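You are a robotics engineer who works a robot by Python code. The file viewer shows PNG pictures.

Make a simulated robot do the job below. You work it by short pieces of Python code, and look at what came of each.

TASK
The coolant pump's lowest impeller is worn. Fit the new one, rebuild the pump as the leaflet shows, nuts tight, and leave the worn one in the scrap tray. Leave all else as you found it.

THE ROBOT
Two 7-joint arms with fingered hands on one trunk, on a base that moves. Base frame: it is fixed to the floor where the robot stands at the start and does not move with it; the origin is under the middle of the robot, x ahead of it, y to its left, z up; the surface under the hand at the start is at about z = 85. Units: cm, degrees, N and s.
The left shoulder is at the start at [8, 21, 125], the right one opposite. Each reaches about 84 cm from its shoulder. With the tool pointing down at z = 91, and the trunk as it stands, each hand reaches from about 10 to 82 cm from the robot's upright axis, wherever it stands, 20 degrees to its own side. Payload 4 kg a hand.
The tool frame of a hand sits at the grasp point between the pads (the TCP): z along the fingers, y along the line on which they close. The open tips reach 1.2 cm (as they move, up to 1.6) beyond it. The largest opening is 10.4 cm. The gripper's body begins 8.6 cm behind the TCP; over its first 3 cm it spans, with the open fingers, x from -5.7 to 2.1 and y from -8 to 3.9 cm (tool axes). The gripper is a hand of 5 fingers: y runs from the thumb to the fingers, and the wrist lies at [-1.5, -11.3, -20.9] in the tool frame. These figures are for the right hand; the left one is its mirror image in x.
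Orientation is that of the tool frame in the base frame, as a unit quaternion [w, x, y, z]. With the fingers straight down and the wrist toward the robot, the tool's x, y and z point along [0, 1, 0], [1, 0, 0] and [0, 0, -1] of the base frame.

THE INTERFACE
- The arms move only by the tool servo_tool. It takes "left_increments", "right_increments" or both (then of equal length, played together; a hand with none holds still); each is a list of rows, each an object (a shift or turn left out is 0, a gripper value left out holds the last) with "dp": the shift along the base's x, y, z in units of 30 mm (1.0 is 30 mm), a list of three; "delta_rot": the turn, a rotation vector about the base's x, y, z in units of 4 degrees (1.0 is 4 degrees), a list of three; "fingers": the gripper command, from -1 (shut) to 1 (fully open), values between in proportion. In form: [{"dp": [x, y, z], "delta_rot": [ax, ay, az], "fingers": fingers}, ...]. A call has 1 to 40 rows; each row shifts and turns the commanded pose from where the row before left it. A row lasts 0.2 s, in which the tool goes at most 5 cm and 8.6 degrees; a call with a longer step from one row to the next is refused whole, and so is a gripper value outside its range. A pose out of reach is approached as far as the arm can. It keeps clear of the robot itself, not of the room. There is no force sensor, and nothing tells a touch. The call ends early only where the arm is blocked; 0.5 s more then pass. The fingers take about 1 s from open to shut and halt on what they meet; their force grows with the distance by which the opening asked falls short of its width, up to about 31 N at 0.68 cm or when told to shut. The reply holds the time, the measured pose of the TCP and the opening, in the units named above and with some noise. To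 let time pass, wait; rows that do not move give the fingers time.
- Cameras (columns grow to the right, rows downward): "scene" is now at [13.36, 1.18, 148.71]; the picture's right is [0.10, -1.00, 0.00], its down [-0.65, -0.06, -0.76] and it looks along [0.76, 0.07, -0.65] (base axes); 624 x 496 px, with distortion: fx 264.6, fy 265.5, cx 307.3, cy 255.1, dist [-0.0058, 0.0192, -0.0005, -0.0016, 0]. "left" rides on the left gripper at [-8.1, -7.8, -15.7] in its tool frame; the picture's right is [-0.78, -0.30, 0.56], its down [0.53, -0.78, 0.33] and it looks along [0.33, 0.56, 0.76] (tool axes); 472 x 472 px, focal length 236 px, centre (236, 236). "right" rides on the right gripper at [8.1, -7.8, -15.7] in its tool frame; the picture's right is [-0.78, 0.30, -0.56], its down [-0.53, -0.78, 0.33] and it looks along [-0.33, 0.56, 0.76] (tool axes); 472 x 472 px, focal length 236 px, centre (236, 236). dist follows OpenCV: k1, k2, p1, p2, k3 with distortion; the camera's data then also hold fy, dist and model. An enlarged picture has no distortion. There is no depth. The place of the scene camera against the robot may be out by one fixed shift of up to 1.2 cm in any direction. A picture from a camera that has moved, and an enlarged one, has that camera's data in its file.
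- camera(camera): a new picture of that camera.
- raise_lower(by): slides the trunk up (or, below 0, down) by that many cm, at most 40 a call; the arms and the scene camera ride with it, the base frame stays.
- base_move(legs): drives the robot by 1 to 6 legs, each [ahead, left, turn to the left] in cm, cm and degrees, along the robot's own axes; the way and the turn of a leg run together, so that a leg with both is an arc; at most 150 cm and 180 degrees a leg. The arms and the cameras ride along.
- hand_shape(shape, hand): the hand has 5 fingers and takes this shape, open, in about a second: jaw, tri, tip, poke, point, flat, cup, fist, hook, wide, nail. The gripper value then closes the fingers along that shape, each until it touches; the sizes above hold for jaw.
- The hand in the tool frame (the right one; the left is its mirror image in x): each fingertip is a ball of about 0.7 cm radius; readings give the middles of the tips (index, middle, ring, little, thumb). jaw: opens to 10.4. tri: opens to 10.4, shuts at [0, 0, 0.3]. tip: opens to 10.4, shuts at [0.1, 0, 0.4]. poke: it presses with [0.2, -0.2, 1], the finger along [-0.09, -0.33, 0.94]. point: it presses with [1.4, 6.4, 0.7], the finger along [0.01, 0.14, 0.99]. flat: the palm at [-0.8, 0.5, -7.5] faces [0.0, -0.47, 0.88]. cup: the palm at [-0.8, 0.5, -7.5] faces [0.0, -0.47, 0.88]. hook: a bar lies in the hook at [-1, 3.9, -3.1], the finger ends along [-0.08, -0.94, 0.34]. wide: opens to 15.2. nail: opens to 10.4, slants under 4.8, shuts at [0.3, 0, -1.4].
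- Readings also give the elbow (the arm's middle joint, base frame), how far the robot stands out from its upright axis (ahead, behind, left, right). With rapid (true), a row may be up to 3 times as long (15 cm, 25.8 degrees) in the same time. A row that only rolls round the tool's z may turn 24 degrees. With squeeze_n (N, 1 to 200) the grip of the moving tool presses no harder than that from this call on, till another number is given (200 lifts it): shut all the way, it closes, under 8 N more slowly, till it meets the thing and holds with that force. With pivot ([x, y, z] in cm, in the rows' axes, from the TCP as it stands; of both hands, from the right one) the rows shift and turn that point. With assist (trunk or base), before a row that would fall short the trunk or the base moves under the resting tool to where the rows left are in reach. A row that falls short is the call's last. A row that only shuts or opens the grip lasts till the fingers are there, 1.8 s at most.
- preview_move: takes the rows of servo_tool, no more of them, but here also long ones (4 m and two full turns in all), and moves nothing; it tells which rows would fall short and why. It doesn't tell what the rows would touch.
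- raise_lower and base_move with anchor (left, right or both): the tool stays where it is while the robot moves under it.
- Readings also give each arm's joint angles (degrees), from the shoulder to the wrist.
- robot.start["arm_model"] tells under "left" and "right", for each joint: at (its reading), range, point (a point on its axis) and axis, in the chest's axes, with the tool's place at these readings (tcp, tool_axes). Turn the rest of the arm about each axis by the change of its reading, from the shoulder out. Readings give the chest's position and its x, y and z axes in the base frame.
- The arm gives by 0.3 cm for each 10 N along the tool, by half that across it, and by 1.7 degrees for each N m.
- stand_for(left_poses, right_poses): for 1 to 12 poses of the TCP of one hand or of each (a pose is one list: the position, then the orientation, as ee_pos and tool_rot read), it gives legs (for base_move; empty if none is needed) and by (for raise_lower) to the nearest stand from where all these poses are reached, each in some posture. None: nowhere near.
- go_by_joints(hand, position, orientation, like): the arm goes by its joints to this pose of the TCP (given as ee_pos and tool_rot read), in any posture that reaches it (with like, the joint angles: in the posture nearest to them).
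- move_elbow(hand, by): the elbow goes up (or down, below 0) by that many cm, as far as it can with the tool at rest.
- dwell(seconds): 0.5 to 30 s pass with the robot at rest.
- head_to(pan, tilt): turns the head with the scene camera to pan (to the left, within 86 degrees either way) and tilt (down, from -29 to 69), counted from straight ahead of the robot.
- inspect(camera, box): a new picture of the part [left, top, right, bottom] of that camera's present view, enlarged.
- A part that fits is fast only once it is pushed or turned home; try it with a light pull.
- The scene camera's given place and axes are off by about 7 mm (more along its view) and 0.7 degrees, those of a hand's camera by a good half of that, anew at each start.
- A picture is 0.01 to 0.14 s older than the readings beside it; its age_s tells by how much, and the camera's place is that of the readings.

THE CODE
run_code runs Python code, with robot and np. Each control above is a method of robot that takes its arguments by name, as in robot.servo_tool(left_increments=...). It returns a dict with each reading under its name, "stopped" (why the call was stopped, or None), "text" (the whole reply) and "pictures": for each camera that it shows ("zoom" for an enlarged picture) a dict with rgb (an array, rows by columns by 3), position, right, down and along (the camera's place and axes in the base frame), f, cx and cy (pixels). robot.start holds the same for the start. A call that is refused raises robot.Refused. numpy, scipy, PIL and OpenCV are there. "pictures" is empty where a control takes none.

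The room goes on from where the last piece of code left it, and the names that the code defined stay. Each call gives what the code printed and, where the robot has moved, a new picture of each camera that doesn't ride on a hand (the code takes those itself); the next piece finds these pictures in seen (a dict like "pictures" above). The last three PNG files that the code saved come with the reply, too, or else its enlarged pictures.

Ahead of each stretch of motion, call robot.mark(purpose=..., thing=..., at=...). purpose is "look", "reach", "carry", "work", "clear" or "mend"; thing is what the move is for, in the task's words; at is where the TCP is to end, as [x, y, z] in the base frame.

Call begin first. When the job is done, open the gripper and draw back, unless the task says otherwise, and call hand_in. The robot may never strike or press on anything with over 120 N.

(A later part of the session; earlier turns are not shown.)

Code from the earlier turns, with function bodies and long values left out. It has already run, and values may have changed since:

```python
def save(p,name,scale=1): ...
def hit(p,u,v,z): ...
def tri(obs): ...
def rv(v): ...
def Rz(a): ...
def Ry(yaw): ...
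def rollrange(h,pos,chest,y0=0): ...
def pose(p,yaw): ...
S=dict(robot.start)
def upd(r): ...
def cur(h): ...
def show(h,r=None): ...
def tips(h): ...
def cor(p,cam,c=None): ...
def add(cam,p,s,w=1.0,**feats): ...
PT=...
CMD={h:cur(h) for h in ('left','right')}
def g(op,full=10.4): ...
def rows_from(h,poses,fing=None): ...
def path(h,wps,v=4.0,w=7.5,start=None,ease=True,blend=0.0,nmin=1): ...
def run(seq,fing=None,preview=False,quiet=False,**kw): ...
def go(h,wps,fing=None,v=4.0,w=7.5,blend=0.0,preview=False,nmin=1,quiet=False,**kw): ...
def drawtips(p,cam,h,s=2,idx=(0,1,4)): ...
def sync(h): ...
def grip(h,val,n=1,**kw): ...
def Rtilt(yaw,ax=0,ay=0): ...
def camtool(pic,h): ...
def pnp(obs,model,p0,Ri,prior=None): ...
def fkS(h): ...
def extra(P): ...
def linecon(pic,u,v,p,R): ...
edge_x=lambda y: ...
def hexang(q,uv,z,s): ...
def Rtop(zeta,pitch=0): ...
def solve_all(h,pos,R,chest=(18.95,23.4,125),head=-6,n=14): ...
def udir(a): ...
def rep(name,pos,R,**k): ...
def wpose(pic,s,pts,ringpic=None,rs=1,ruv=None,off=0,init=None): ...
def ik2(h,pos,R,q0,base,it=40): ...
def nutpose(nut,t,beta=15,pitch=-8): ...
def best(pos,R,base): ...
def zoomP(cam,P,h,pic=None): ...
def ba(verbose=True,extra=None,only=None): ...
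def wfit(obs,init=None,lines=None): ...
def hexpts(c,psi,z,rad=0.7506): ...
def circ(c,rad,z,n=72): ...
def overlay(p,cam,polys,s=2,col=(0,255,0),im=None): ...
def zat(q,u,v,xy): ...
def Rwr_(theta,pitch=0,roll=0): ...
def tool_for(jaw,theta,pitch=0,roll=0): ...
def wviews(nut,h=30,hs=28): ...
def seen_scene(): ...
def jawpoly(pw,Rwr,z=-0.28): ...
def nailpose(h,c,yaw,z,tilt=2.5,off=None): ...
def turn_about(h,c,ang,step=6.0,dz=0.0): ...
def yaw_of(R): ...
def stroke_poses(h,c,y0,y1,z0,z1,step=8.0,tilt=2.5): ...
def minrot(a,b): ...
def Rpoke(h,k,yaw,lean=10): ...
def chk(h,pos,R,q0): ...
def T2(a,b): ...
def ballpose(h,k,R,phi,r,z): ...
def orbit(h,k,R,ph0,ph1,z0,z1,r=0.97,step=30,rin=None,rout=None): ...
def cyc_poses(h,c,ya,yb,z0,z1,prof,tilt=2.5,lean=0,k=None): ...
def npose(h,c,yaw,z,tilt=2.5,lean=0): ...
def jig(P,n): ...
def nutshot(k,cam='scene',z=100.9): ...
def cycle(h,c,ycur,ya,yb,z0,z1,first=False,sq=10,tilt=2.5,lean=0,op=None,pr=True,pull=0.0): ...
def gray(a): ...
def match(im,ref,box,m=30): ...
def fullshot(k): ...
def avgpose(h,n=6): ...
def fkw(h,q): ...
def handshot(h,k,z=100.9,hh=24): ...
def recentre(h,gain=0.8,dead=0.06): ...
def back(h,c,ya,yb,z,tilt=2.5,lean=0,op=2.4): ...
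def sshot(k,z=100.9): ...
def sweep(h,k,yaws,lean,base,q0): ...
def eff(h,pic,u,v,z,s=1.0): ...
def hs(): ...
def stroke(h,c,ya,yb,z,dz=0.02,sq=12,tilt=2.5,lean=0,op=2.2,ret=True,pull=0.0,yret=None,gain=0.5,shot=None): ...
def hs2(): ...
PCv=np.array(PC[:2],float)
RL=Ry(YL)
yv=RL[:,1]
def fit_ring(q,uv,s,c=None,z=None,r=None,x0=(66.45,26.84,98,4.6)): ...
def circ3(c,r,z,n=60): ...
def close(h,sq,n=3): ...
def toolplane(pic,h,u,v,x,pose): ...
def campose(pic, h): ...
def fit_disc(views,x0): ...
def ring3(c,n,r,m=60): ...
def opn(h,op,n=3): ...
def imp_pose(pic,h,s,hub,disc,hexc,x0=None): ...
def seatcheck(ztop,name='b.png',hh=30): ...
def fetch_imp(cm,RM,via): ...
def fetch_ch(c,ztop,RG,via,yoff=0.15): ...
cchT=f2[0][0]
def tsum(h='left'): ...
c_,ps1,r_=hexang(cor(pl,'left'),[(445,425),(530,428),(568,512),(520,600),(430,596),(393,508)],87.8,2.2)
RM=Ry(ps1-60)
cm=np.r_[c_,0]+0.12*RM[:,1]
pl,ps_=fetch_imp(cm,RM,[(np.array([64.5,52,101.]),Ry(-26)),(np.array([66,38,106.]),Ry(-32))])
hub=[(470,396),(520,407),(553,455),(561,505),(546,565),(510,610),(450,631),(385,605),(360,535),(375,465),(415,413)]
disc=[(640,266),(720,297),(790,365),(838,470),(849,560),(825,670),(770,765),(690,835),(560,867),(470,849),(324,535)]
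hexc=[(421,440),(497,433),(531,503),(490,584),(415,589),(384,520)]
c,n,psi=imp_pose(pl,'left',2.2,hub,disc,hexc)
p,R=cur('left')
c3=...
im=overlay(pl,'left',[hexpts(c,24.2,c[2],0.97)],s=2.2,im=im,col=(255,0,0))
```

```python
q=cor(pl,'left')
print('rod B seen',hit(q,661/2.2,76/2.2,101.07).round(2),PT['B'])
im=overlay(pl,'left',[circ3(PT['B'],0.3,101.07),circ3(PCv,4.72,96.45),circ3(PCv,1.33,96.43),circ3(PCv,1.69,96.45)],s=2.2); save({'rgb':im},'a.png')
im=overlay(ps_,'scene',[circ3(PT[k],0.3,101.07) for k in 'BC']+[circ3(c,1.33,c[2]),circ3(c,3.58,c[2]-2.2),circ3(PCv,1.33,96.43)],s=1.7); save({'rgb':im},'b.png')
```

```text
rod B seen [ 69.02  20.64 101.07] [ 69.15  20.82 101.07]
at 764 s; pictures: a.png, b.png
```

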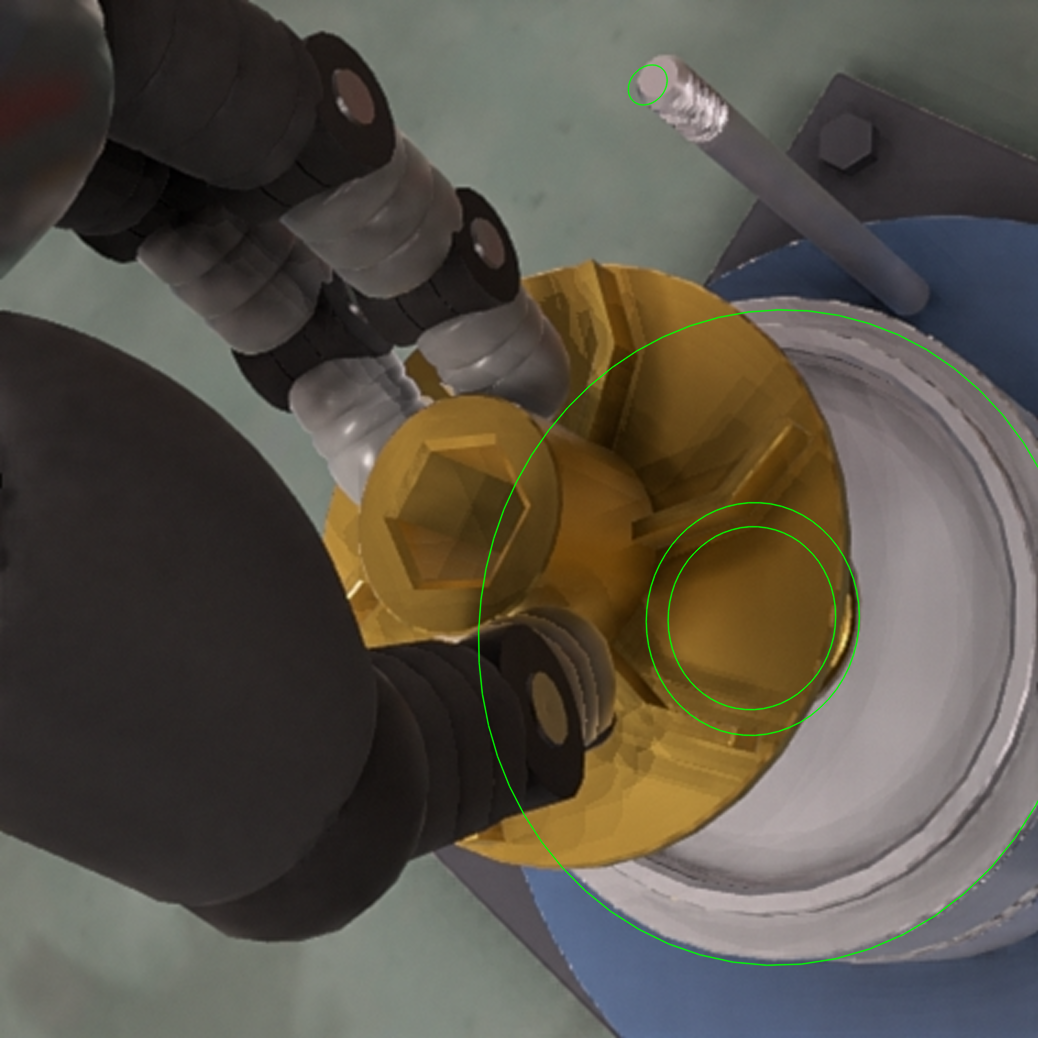

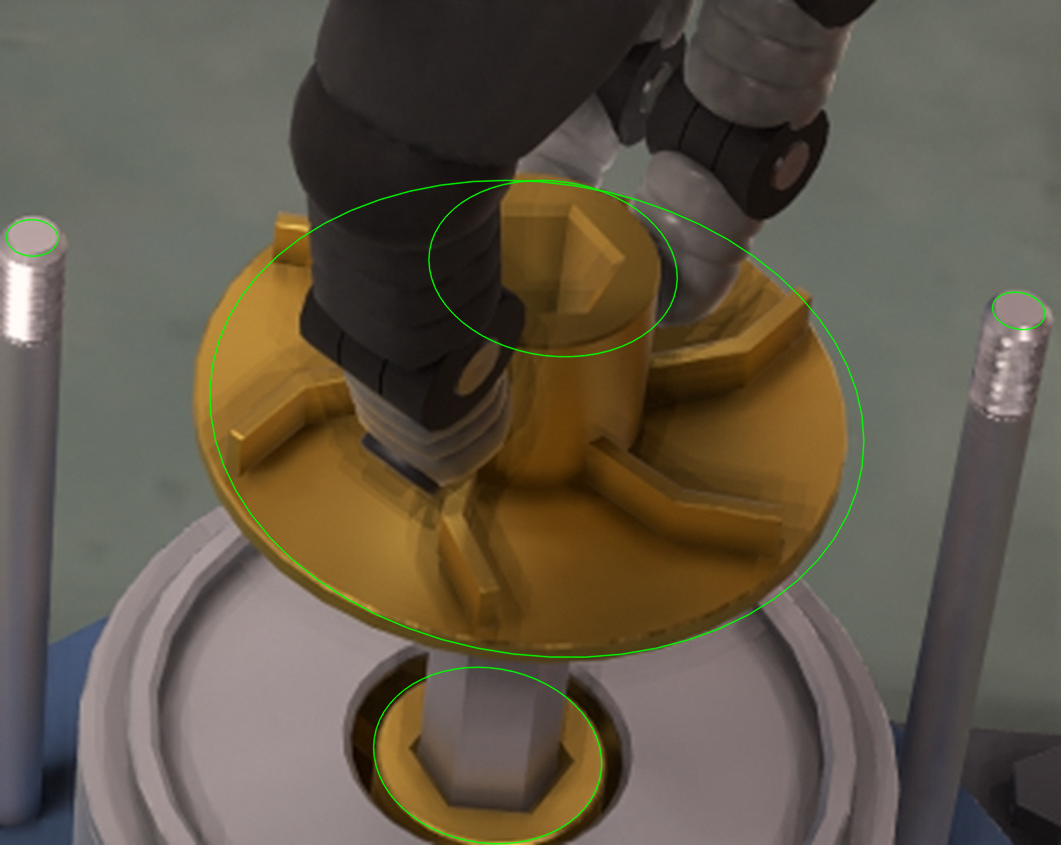

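```python
robot.mark(purpose='carry',thing='top impeller',at=[66.7,26.5,98.6])
p0,R0_=CMD['left']; ct=np.array([66.32,26.99,0]); pm=cur('left')[0]+[0.13,0.18,0]
off=np.r_[(pm-ct)[:2],0]          # TCP relative to the impeller's axis
Rn=Rz(-6.5)@R0_; d=np.r_[PCv,0]+Rz(-6.5)@off-np.r_[pm[:2],0]; pn=np.r_[p0[:2],0]+d; print(d)
run({'left':[(p0+d*0.5+[0,0,-0.5],Rz(-3.2)@R0_),(pn+[0,0,103.1],Rn),(pn+[0,0,102.6],Rn),(pn+[0,0,102.25],Rn),(pn+[0,0,101.9],Rn),(pn+[0,0,101.5],Rn),(pn+[0,0,101.1],Rn)]})
print(S['left_fingertips'])
pl=zoomP('left',cur('left')[0]+[0,0,-1.2],72); save(pl,'a.png',2.2)
ps_=zoomP('scene',cur('left')[0]+[0,0,-2.2],24); p,R=cur('left')
im=overlay(ps_,'scene',[circ3(PCv,1.33,p[2]+0.49),circ3(PCv,3.58,p[2]+0.49-2.2)],s=1.7); save({'rgb':im},'b.png')
```

```text
[ 0.12 -0.19  0.  ]
left t 765.9 pos [ 66.66  26.59 100.96] yaw -41.9 tilt 0.3 open 1.8 q [16.9, 77.3, -81.7, 76.1, 61.0, -60.7, 24.7] elbow [47.39, 62.67, 118.93] 
   meas-cmd [-0.    0.02 -0.14] [0.12 0.3  0.35]
[[-0.9, 1.2, 0.45], [1.05, 1.2, 0.28], [2.51, -0.34, -6.44], [3.73, -0.6, -6.98], [0.03, -2.2, 0.29]]
at 766 s; pictures: scene, a.png, b.png
```

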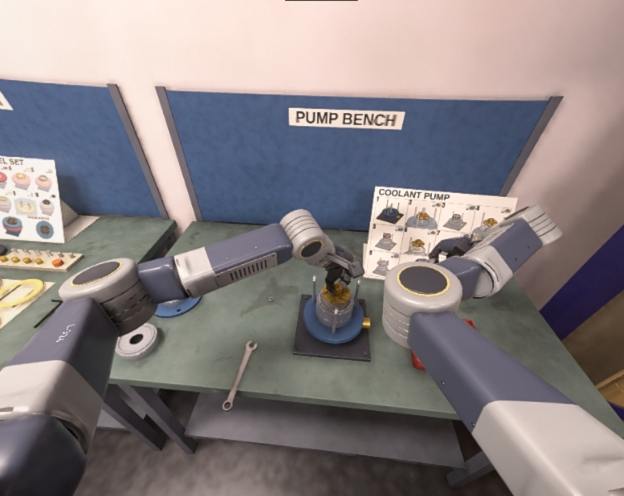

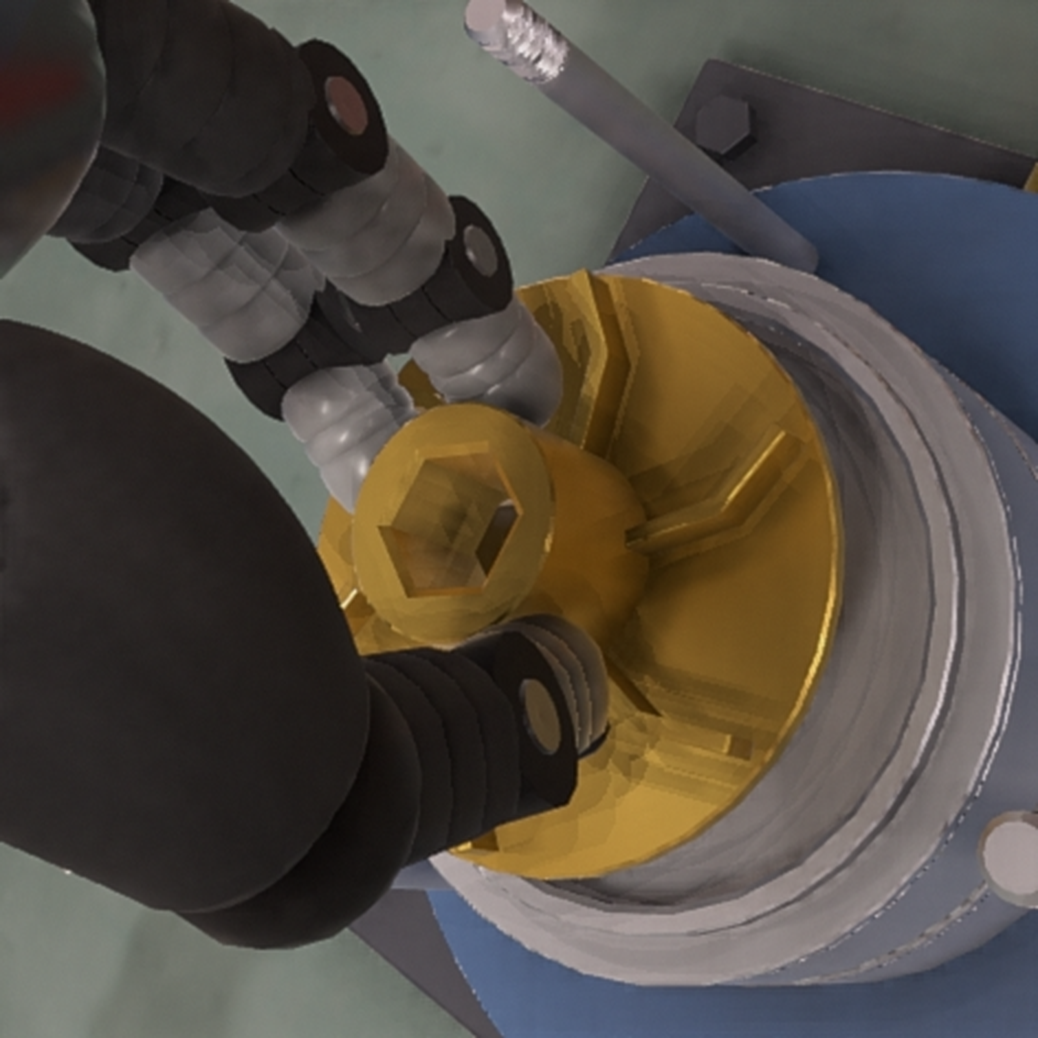

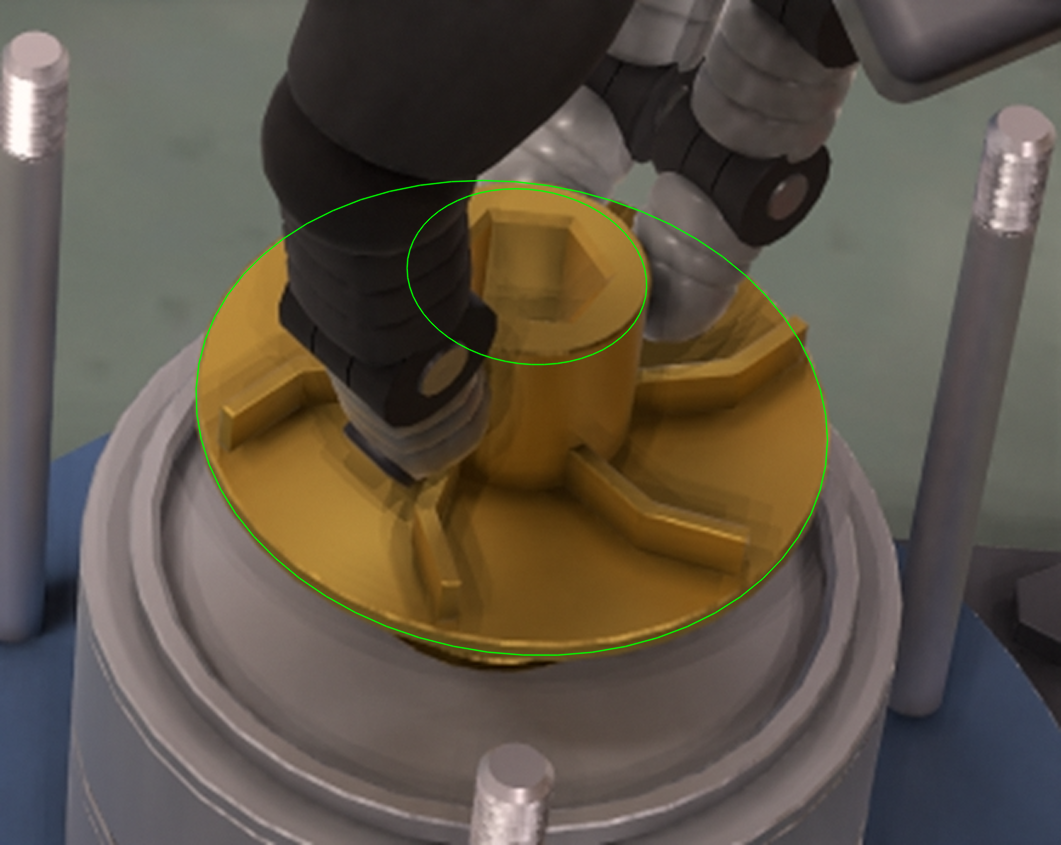

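```python
robot.mark(purpose='carry',thing='top impeller',at=[66.7,26.6,98.5])
run({'left':[(pn+[0,0,z],Rn) for z in (100.4,99.6,99.0,98.65,98.45)]})
print(S['left_fingertips'])
ps_=zoomP('scene',np.r_[PCv,97.5],24)
im=overlay(ps_,'scene',[circ3(PCv,1.33,99.22),circ3(PCv,3.58,99.22-2.2)],s=1.7); save({'rgb':im},'b.png')
```

```text
left t 766.9 pos [66.65 26.54 98.59] yaw -41.9 tilt 0.0 open 1.77 q [17.1, 74.4, -82.9, 75.7, 58.3, -58.4, 24.9] elbow [46.99, 62.86, 117.8] 
   meas-cmd [-0.01 -0.03  0.14] [0.   0.   0.35]
[[-0.9, 1.2, 0.45], [1.05, 1.2, 0.28], [2.51, -0.34, -6.44], [3.73, -0.6, -6.98], [0.03, -2.2, 0.29]]
at 767 s; pictures: scene, b.png
```

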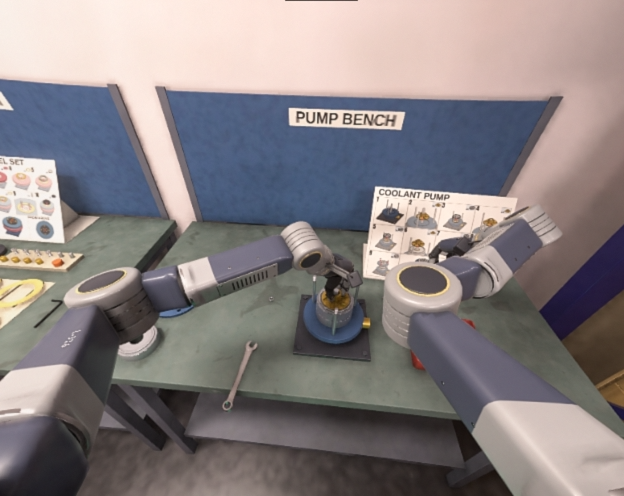

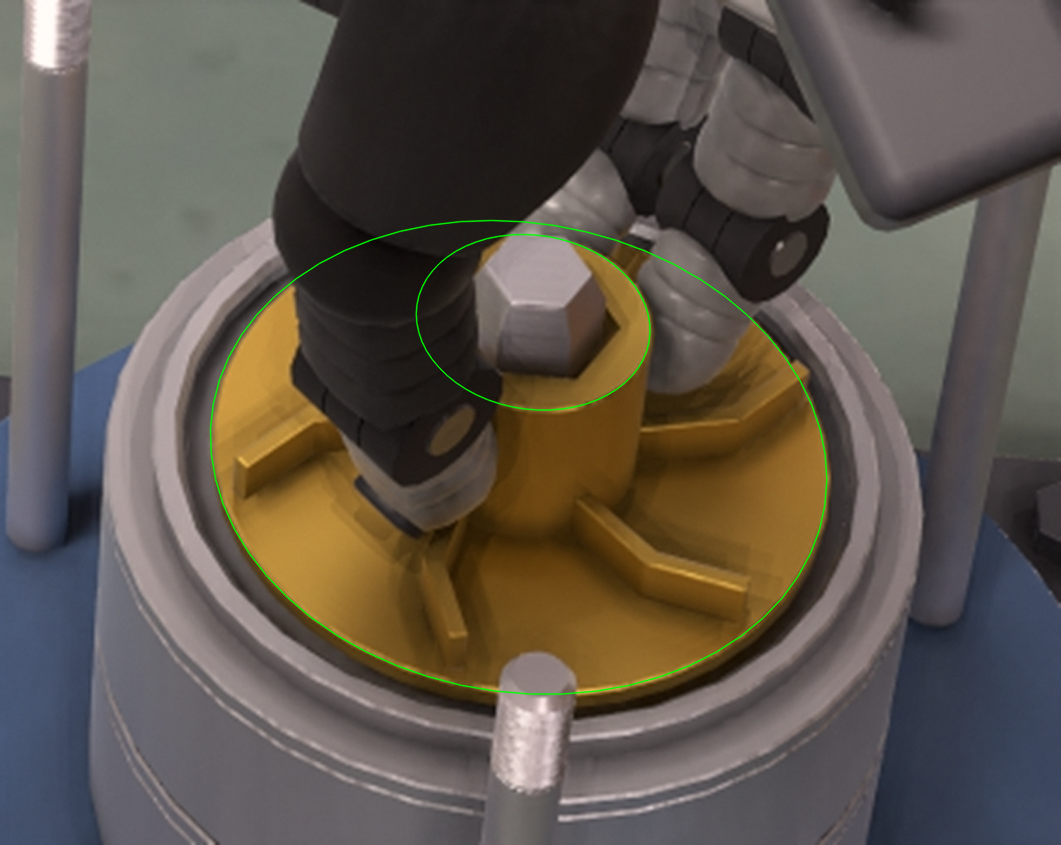

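```python
robot.mark(purpose='clear',thing='top impeller',at=[66.7,26.6,104])
run({'left':[(pn+[0,0,98.6],Rn)]*2},{'left':g(4.6)},quiet=True); print(S['left_fingertips'])
RT=Ry(0); ct=np.r_[cchT[:2],0]
robot.mark(purpose='reach',thing='top chamber',at=[*ct[:2].round(1),87.4])
ps=path('left',[(pn+[0,0,104.5],Rn),(np.array([66,40,105.]),Ry(-32)),(ct+[0.5,-4,96.5],Ry(-3)),(ct+[0,0,91],RT)],v=4.4,w=6,blend=0.9)
f=[None]*len(ps); f[4]=1.0
r=run({'left':ps},{'left':f},preview=True)
run({'left':ps},{'left':f})
pl=zoomP('left',np.r_[cchT[:2],87.84],90)
im=overlay(pl,'left',[circ3(cchT,4.72,87.84),circ3(cchT,1.69,87.84)],s=2.2); save({'rgb':im},'a.png')
ps_=zoomP('scene',np.r_[PCv,97.5],24)
im=overlay(ps_,'scene',[circ3(PCv,1.33,99.22),circ3(PCv,3.58,99.22-2.2)],s=1.7); save({'rgb':im},'b.png')
```

```text
[[-0.84, 2.07, 0.38], [1.02, 1.78, 0.21], [2.6, -0.49, -6.41], [3.73, -0.6, -6.98], [0.08, -2.89, 0.26]]
16 rows: every row is in reach
left fingertips at the last pose, as now bent (base frame): [[63.3, 77.3, 90.5], [63.0, 79.2, 90.7], [60.0, 80.7, 97.2], [59.8, 81.8, 97.7], [57.3, 78.2, 90.6]]
left t 772.2 pos [60.65 78.21 91.11] yaw -0.0 tilt 0.1 open 9.73 q [91.5, 63.9, -91.2, 86.5, 62.5, -50.4, 2.3] elbow [19.27, 82.21, 112.88] 
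   meas-cmd [-0.08 -0.06  0.11] [-0.08  0.08  0.  ]
at 773 s; pictures: scene, a.png, b.png
```

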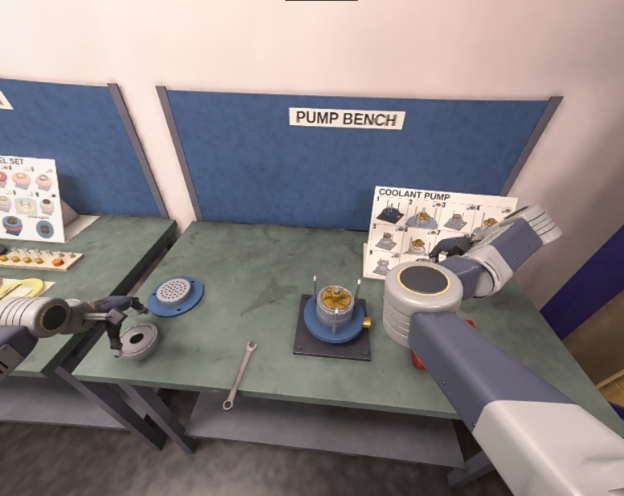

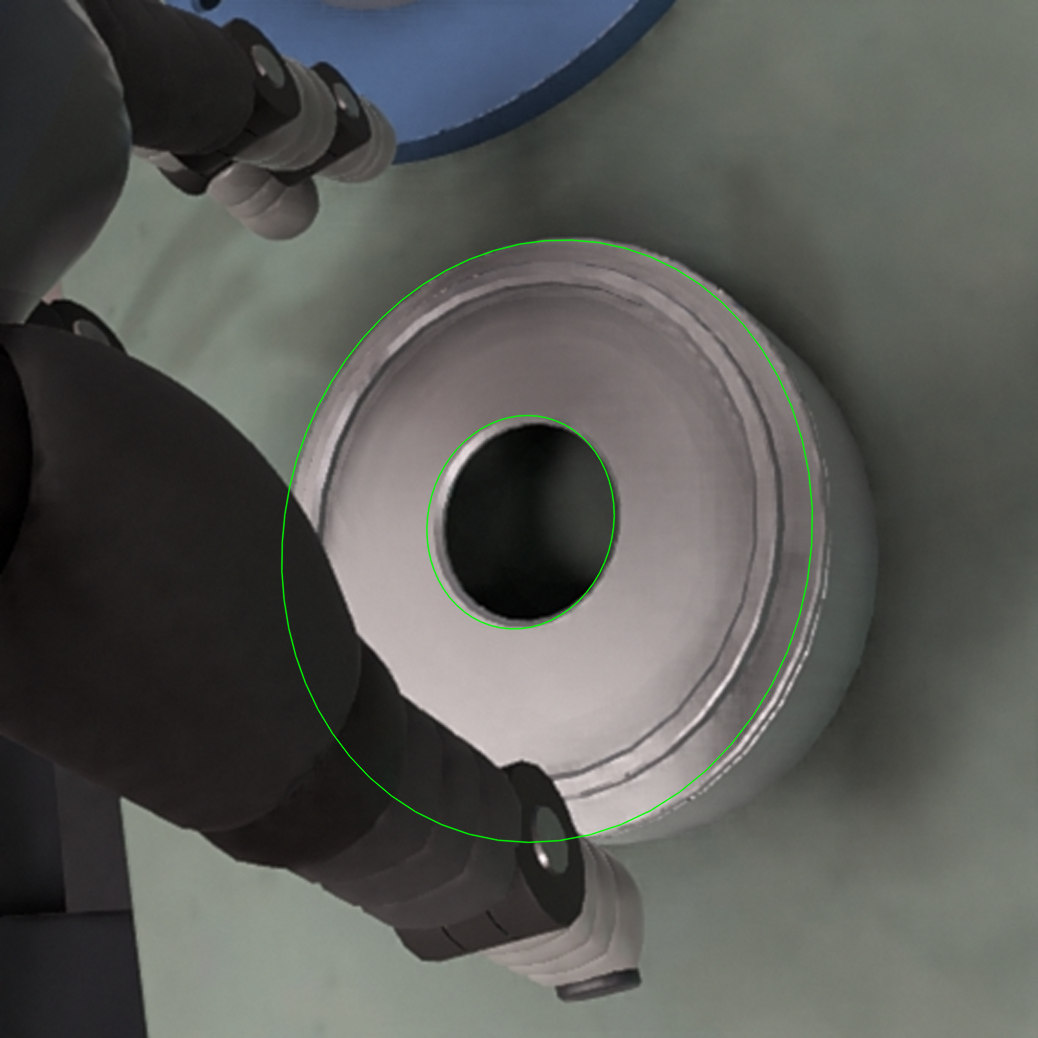

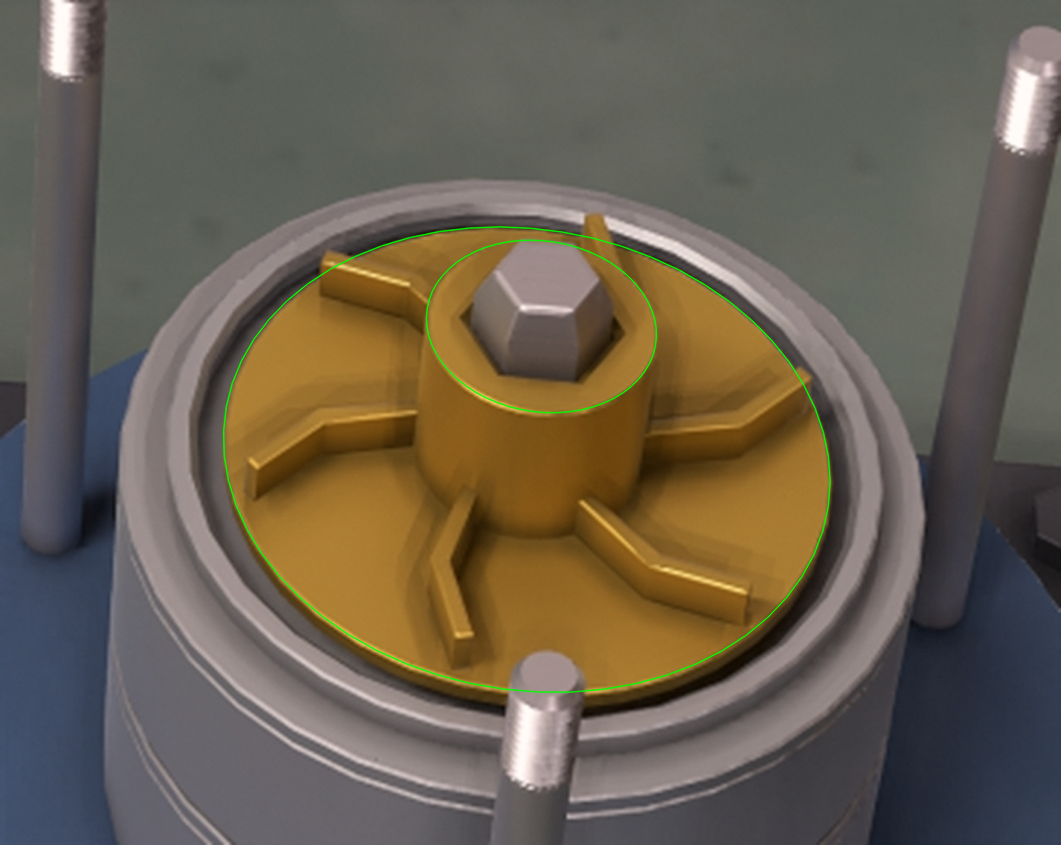

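```python
(cc,zz,rr),res=fit_ring(cor(pl,'left'),[(530,417),(620,515),(525,627),(433,525),(595,445),(460,450),(592,592),(460,602)],2.2,z=87.84,x0=(60.7,78.3,87.84,1.69)); print(cc,rr,res)
cT2=cc
pcv=zoomP('scene',[77,75,86],36); save(pcv,'b.png',2)
pcl=zoomP('left',[77,75,86],110); save(pcl,'a.png',2.2)
print(S['left_fingertips'])
```

```text
[60.69 78.18] 1.677609316526518 [-0.02  0.01 -0.01 -0.01 -0.    0.03  0.01  0.  ]
[[-0.85, 5.78, 0.28], [0.75, 5.91, 0.41], [2.48, -0.73, -5.56], [3.59, -0.81, -6.2], [-0.03, -5.98, -0.03]]
at 776 s; pictures: b.png, a.png
```

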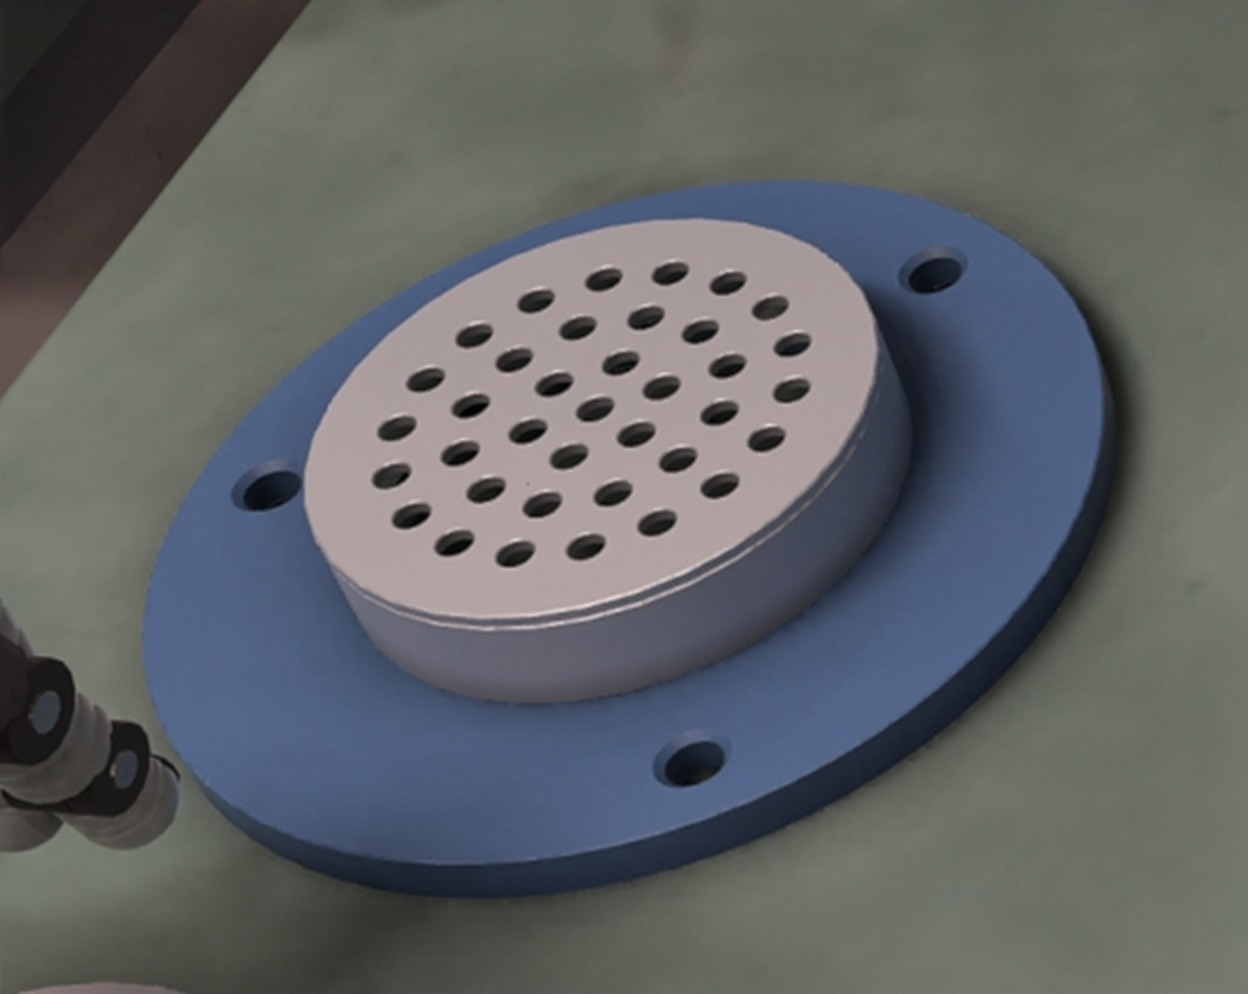

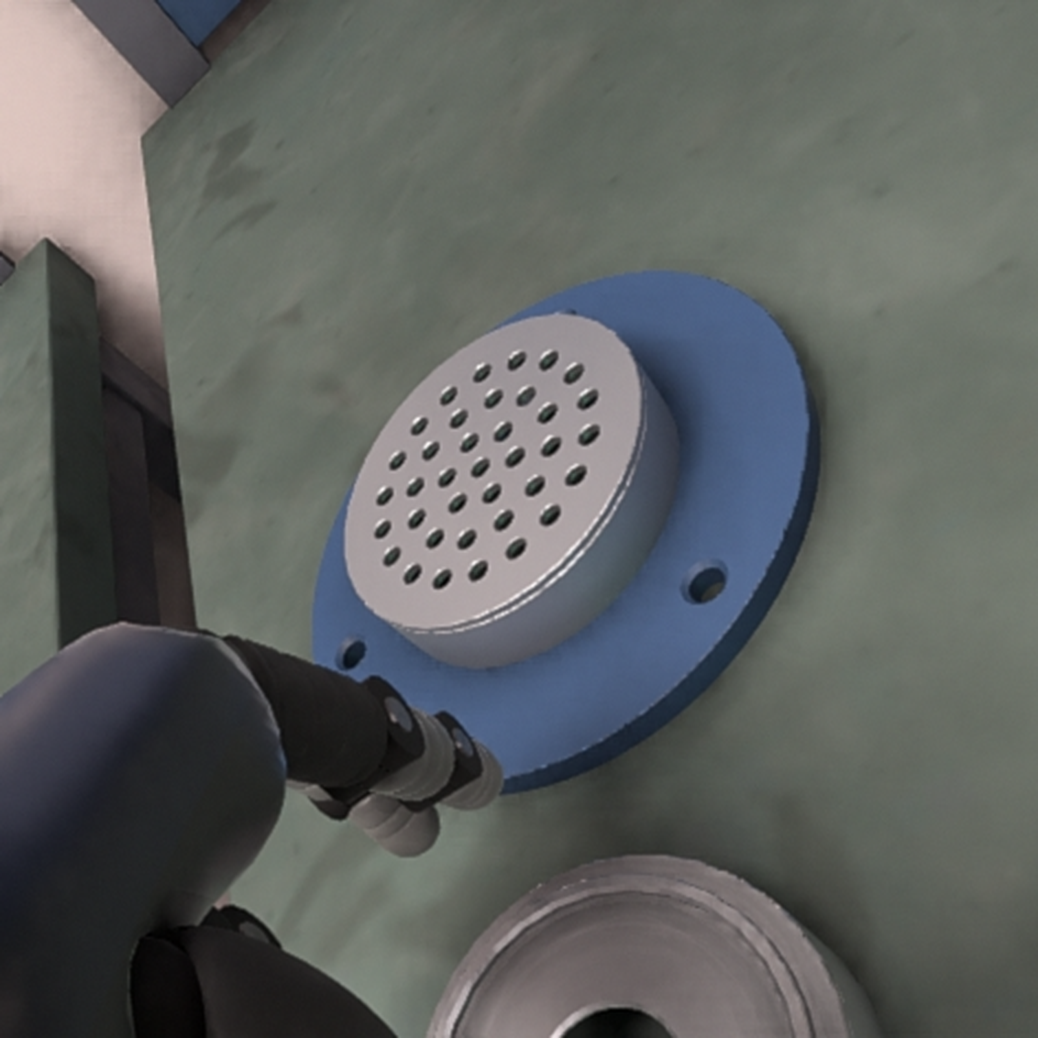

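```python
qs=cor(pcv,'scene'); qh=cor(pcl,'left')
Hs=np.array([hit(qs,u/2,v/2,85.92) for u,v in [(268,486),(933,270),(693,758)]]); print(Hs.round(2),Hs.mean(0))
cCov=Hs.mean(0); print([np.degrees(np.arctan2(*(h_-cCov)[1::-1])).round(1) for h_ in Hs],np.linalg.norm(Hs-cCov,axis=1))
print(hit(qs,595/2,408/2,88.22),hit(qh,480/2.2,467/2.2,88.22),tri([(qs,595/2,408/2),(qh,480/2.2,467/2.2)]),hit(qh,705/2.2,582/2.2,85.92),hit(qh,350/2.2,654/2.2,85.92))
print('rods',[np.degrees(np.arctan2(*(np.array(PT[k][:2])-PCv)[::-1])).round(1) for k in 'ABC'])
robot.mark(purpose='reach',thing='top chamber',at=[*cT2.round(1),87.35])
recentre('left',0.9,0)
g_=np.r_[cT2,0]
run({'left':[(g_+[0,0,87.36+d],RT) for d in (2.6,1.4,0.6,0.15,0)]})
close('left',25,7); print(S['left_opening'],S['left_fingertips'],cur('left')[0]-CMD['left'][0])
s0=tsum()
if S['left_fingertips'][4][1]>-5.42:
    robot.mark(purpose='carry',thing='top chamber',at=[66.5,26.8,103.9])
    p0,_=CMD['left']
    run({'left':[(p0+[0,0,d],RT) for d in (0.12,0.4,0.8)]},quiet=True); print(S['left_opening'],S['left_fingertips'],s0,tsum())
p,R=cur('left'); print(p)
pl=zoomP('left',p+[0,0,0.5],90)
im=overlay(pl,'left',[circ3(cT2,4.72,87.84),circ3(cT2,1.69,87.84)],s=2.2,col=(255,0,0))
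im=overlay(pl,'left',[circ3(p,4.72,p[2]+0.5),circ3(p,1.69,p[2]+0.5)],s=2.2,im=im); save({'rgb':im},'a.png')
```

```text
[[77.42 81.58 85.92]
 [82.82 71.47 85.92]
 [71.37 71.84 85.92]] [77.2  74.96 85.92]
[np.float64(88.1), np.float64(-31.9), np.float64(-151.8)] [6.62 6.62 6.62]
[77.22 74.97 88.22] [77.11 74.82 88.22] (array([77.03, 74.83, 88.34]), [np.float64(0.05958851044120748), np.float64(0.0595885104412266)]) [71.26 71.73 85.92] [77.33 81.47 85.92]
rods [np.float64(174.2), np.float64(-65.8), np.float64(54.2)]
left t 777.4 pos [60.82 78.05 87.03] yaw -0.1 tilt 0.2 open 9.73 q [91.1, 59.4, -93.3, 82.5, 59.9, -46.3, -0.2] elbow [18.98, 81.2, 110.62] 
   meas-cmd [ 0.13 -0.13 -0.33] [ 0.    0.16 -0.08]
9.01 [[-0.86, 5.28, 0.43], [0.86, 5.3, 0.37], [2.47, -0.63, -6.37], [3.66, -0.66, -6.79], [-0.03, -5.16, 0.29]] [ 0.08 -0.13 -0.32]
9.07 [[-0.86, 5.28, 0.43], [0.86, 5.3, 0.37], [2.5, -0.45, -6.49], [3.72, -0.53, -6.96], [0.1, -5.18, 0.32]] 10.45 10.469999999999999
[60.54 78.17 87.83]
at 780 s; pictures: scene, a.png
```

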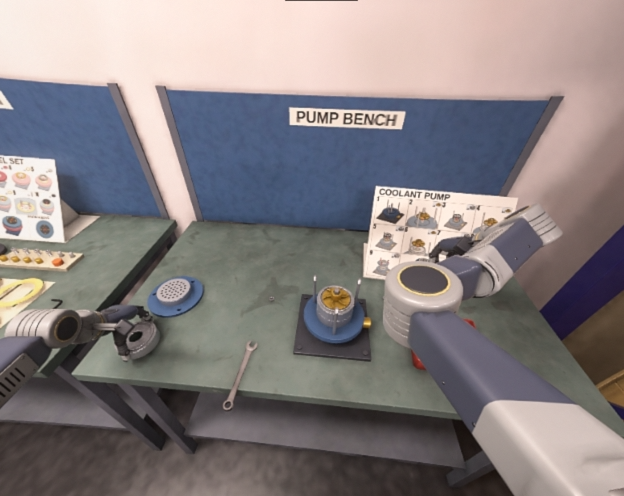

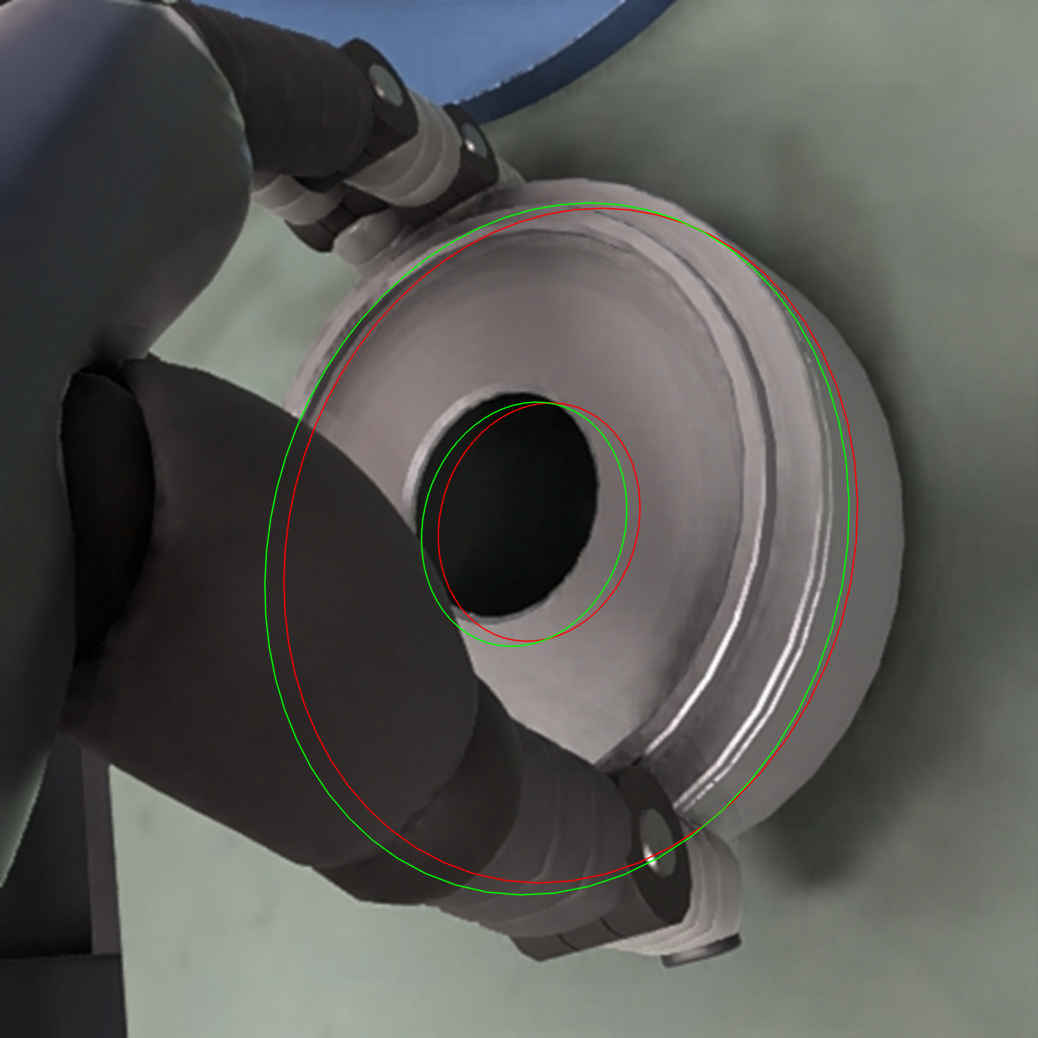

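```python
robot.mark(purpose='carry',thing='top chamber',at=[66.5,26.8,103.4])
c2=np.r_[PCv,0]-0.05*yv
ps=path('left',[(p0+[0,0,6],RT),(np.array([63.5,58,101.]),Ry(-15)),(np.array([66,40,105.]),Ry(-30)),(c2+[0,0,105.2],RL),(c2+[0,0,103.4],RL)],v=3.5,w=5,blend=1.0)
run({'left':ps}); print(S['left_opening'],S['left_fingertips'])
pl=zoomP('left',cur('left')[0]+[0,0,-0.5],90); 
p,R=cur('left')
im=overlay(pl,'left',[circ3(p,4.72,p[2]+0.85),circ3(p,1.69,p[2]+0.85),circ3(PT['B'],0.3,101.07),circ3(PT['A'],0.3,101.07)],s=2.2); save({'rgb':im},'a.png')
ps_=zoomP('scene',cur('left')[0]+[0,0,-1.5],32); im=overlay(ps_,'scene',[circ3(PCv,4.72,p[2]+0.85),circ3(PCv,4.75,p[2]+0.85-2.8)],s=1.7); save({'rgb':im},'b.png')
```

```text
left t 784.8 pos [ 66.35  26.64 103.28] yaw -35.6 tilt 0.3 open 8.96 q [16.5, 79.5, -80.6, 79.0, 57.9, -65.6, 34.2] elbow [47.19, 62.19, 120.52] 
   meas-cmd [-0.06 -0.23 -0.12] [0.1  0.31 0.21]
8.96 [[-0.86, 5.28, 0.43], [0.75, 5.3, 0.42], [2.5, -0.33, -6.62], [3.72, -0.53, -6.96], [-0.12, -5.12, 0.32]]
at 785 s; pictures: scene, a.png, b.png
```

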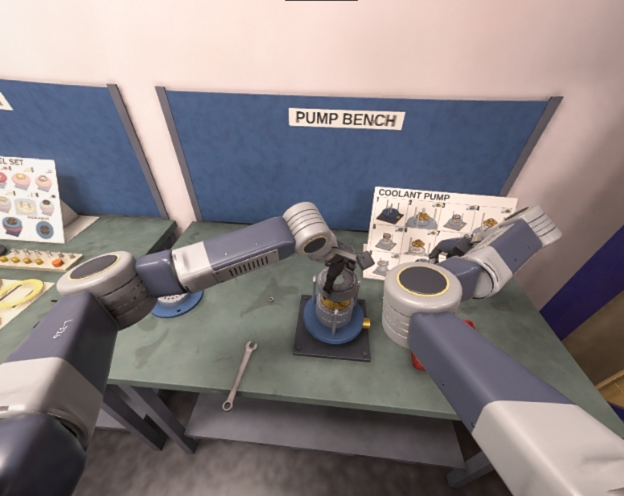

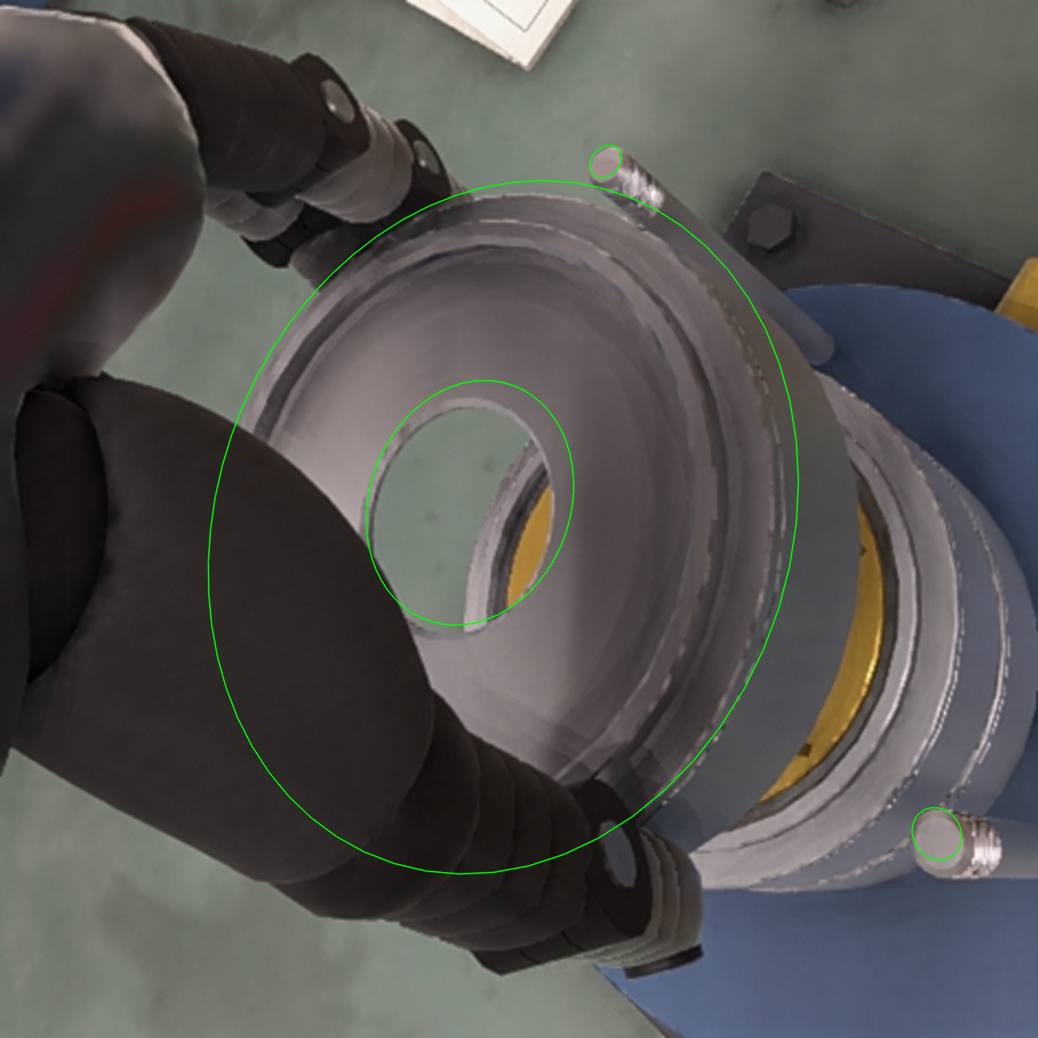

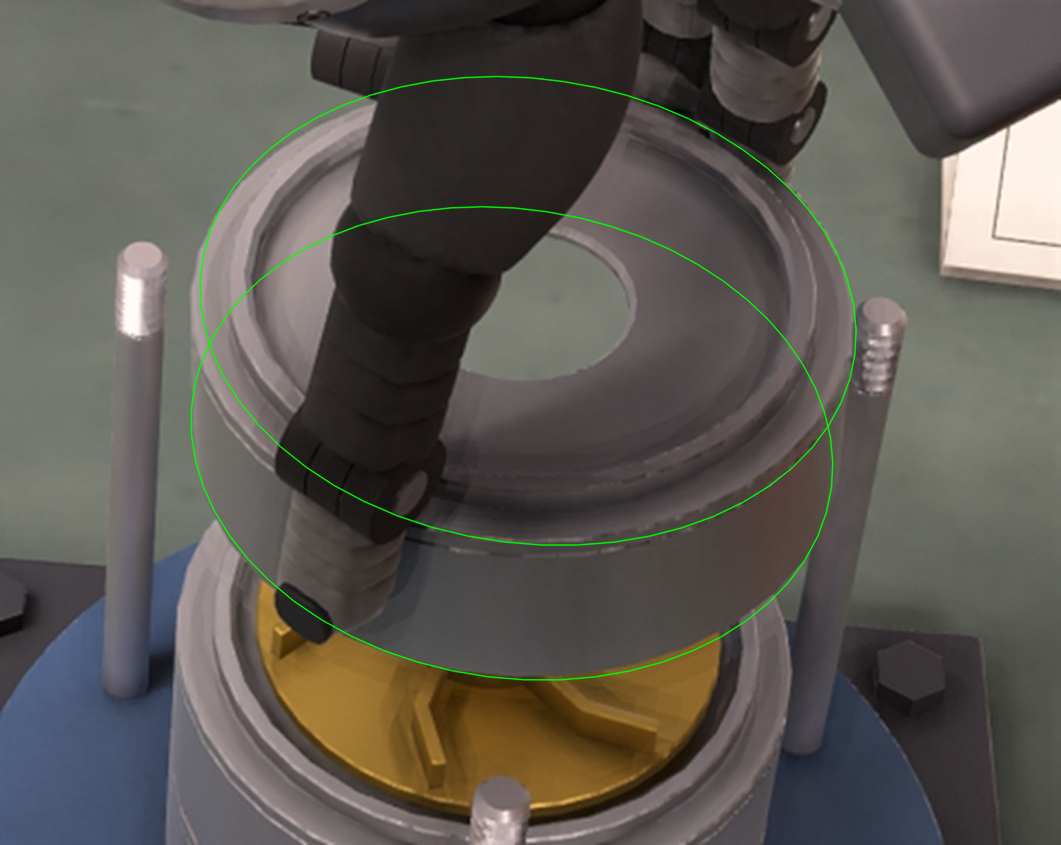

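```python
c,n=fit_disc([(cor(pl,'left'),2.2,[(1.69,0,[(475,397),(554,505),(445,638),(362,535),(535,432),(395,435),(520,600)]),(4.72,0,[(530,194),(400,232),(250,415),(781,490),(745,680)])]),
              (cor(ps_,'scene'),1.7,[(1.69,0,[(636,305),(525,380),(560,226),(610,250),(595,362)]),(4.75,-2.8,[(555,678),(680,655),(400,645)]),(4.72,0,[(192,310),(320,113),(852,330),(540,546)])])],list(p+[0,0,0.5])+[0,0])
print(R.T@(c-p),c[:2]-PCv)
```

```text
centre [ 66.39  26.92 104.18] normal [0.03 0.   1.  ] tilt 1.9 toward 5.7 rms 0.084
[ 0.25 -0.14 -0.9 ] [-0.06  0.08]
at 785 s; pictures: none, as the robot has not moved
```

```python
robot.mark(purpose='carry',thing='top chamber',at=[66.5,26.7,98.3])
c2=np.r_[CMD['left'][0][:2],0]+[0.05,-0.07,0]
run({'left':[(c2+[0,0,z],RL) for z in (102.7,101.5,100.3,99.4,98.9,98.5,98.2,98.05)]})
print(S['left_fingertips'])
ps_=zoomP('scene',np.r_[PCv,98],30); im=overlay(ps_,'scene',[circ3(PCv,4.72,99.25),circ3(PCv,4.75,96.45),circ3(PCv,1.33,99.22)],s=1.7); save({'rgb':im},'b.png')
pl=zoomP('left',np.r_[PCv,98.5],90)
im=overlay(pl,'left',[circ3(PCv,4.72,99.25),circ3(PCv,1.69,99.25),circ3(PCv,1.33,99.22)],s=2.2); save({'rgb':im},'a.png')
```

```text
left t 786.5 pos [66.48 26.61 98.48] yaw -35.6 tilt 0.2 open 8.9 q [16.6, 74.5, -84.1, 77.3, 53.4, -60.3, 34.8] elbow [46.84, 62.71, 117.61] 
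   meas-cmd [ 0.02 -0.19  0.43] [-0.2  -0.1   0.16]
[[-0.9, 5.12, 0.45], [0.93, 5.18, 0.38], [2.5, -0.33, -6.62], [3.72, -0.53, -6.96], [-0.01, -5.31, 0.22]]
at 787 s; pictures: scene, b.png, a.png
```

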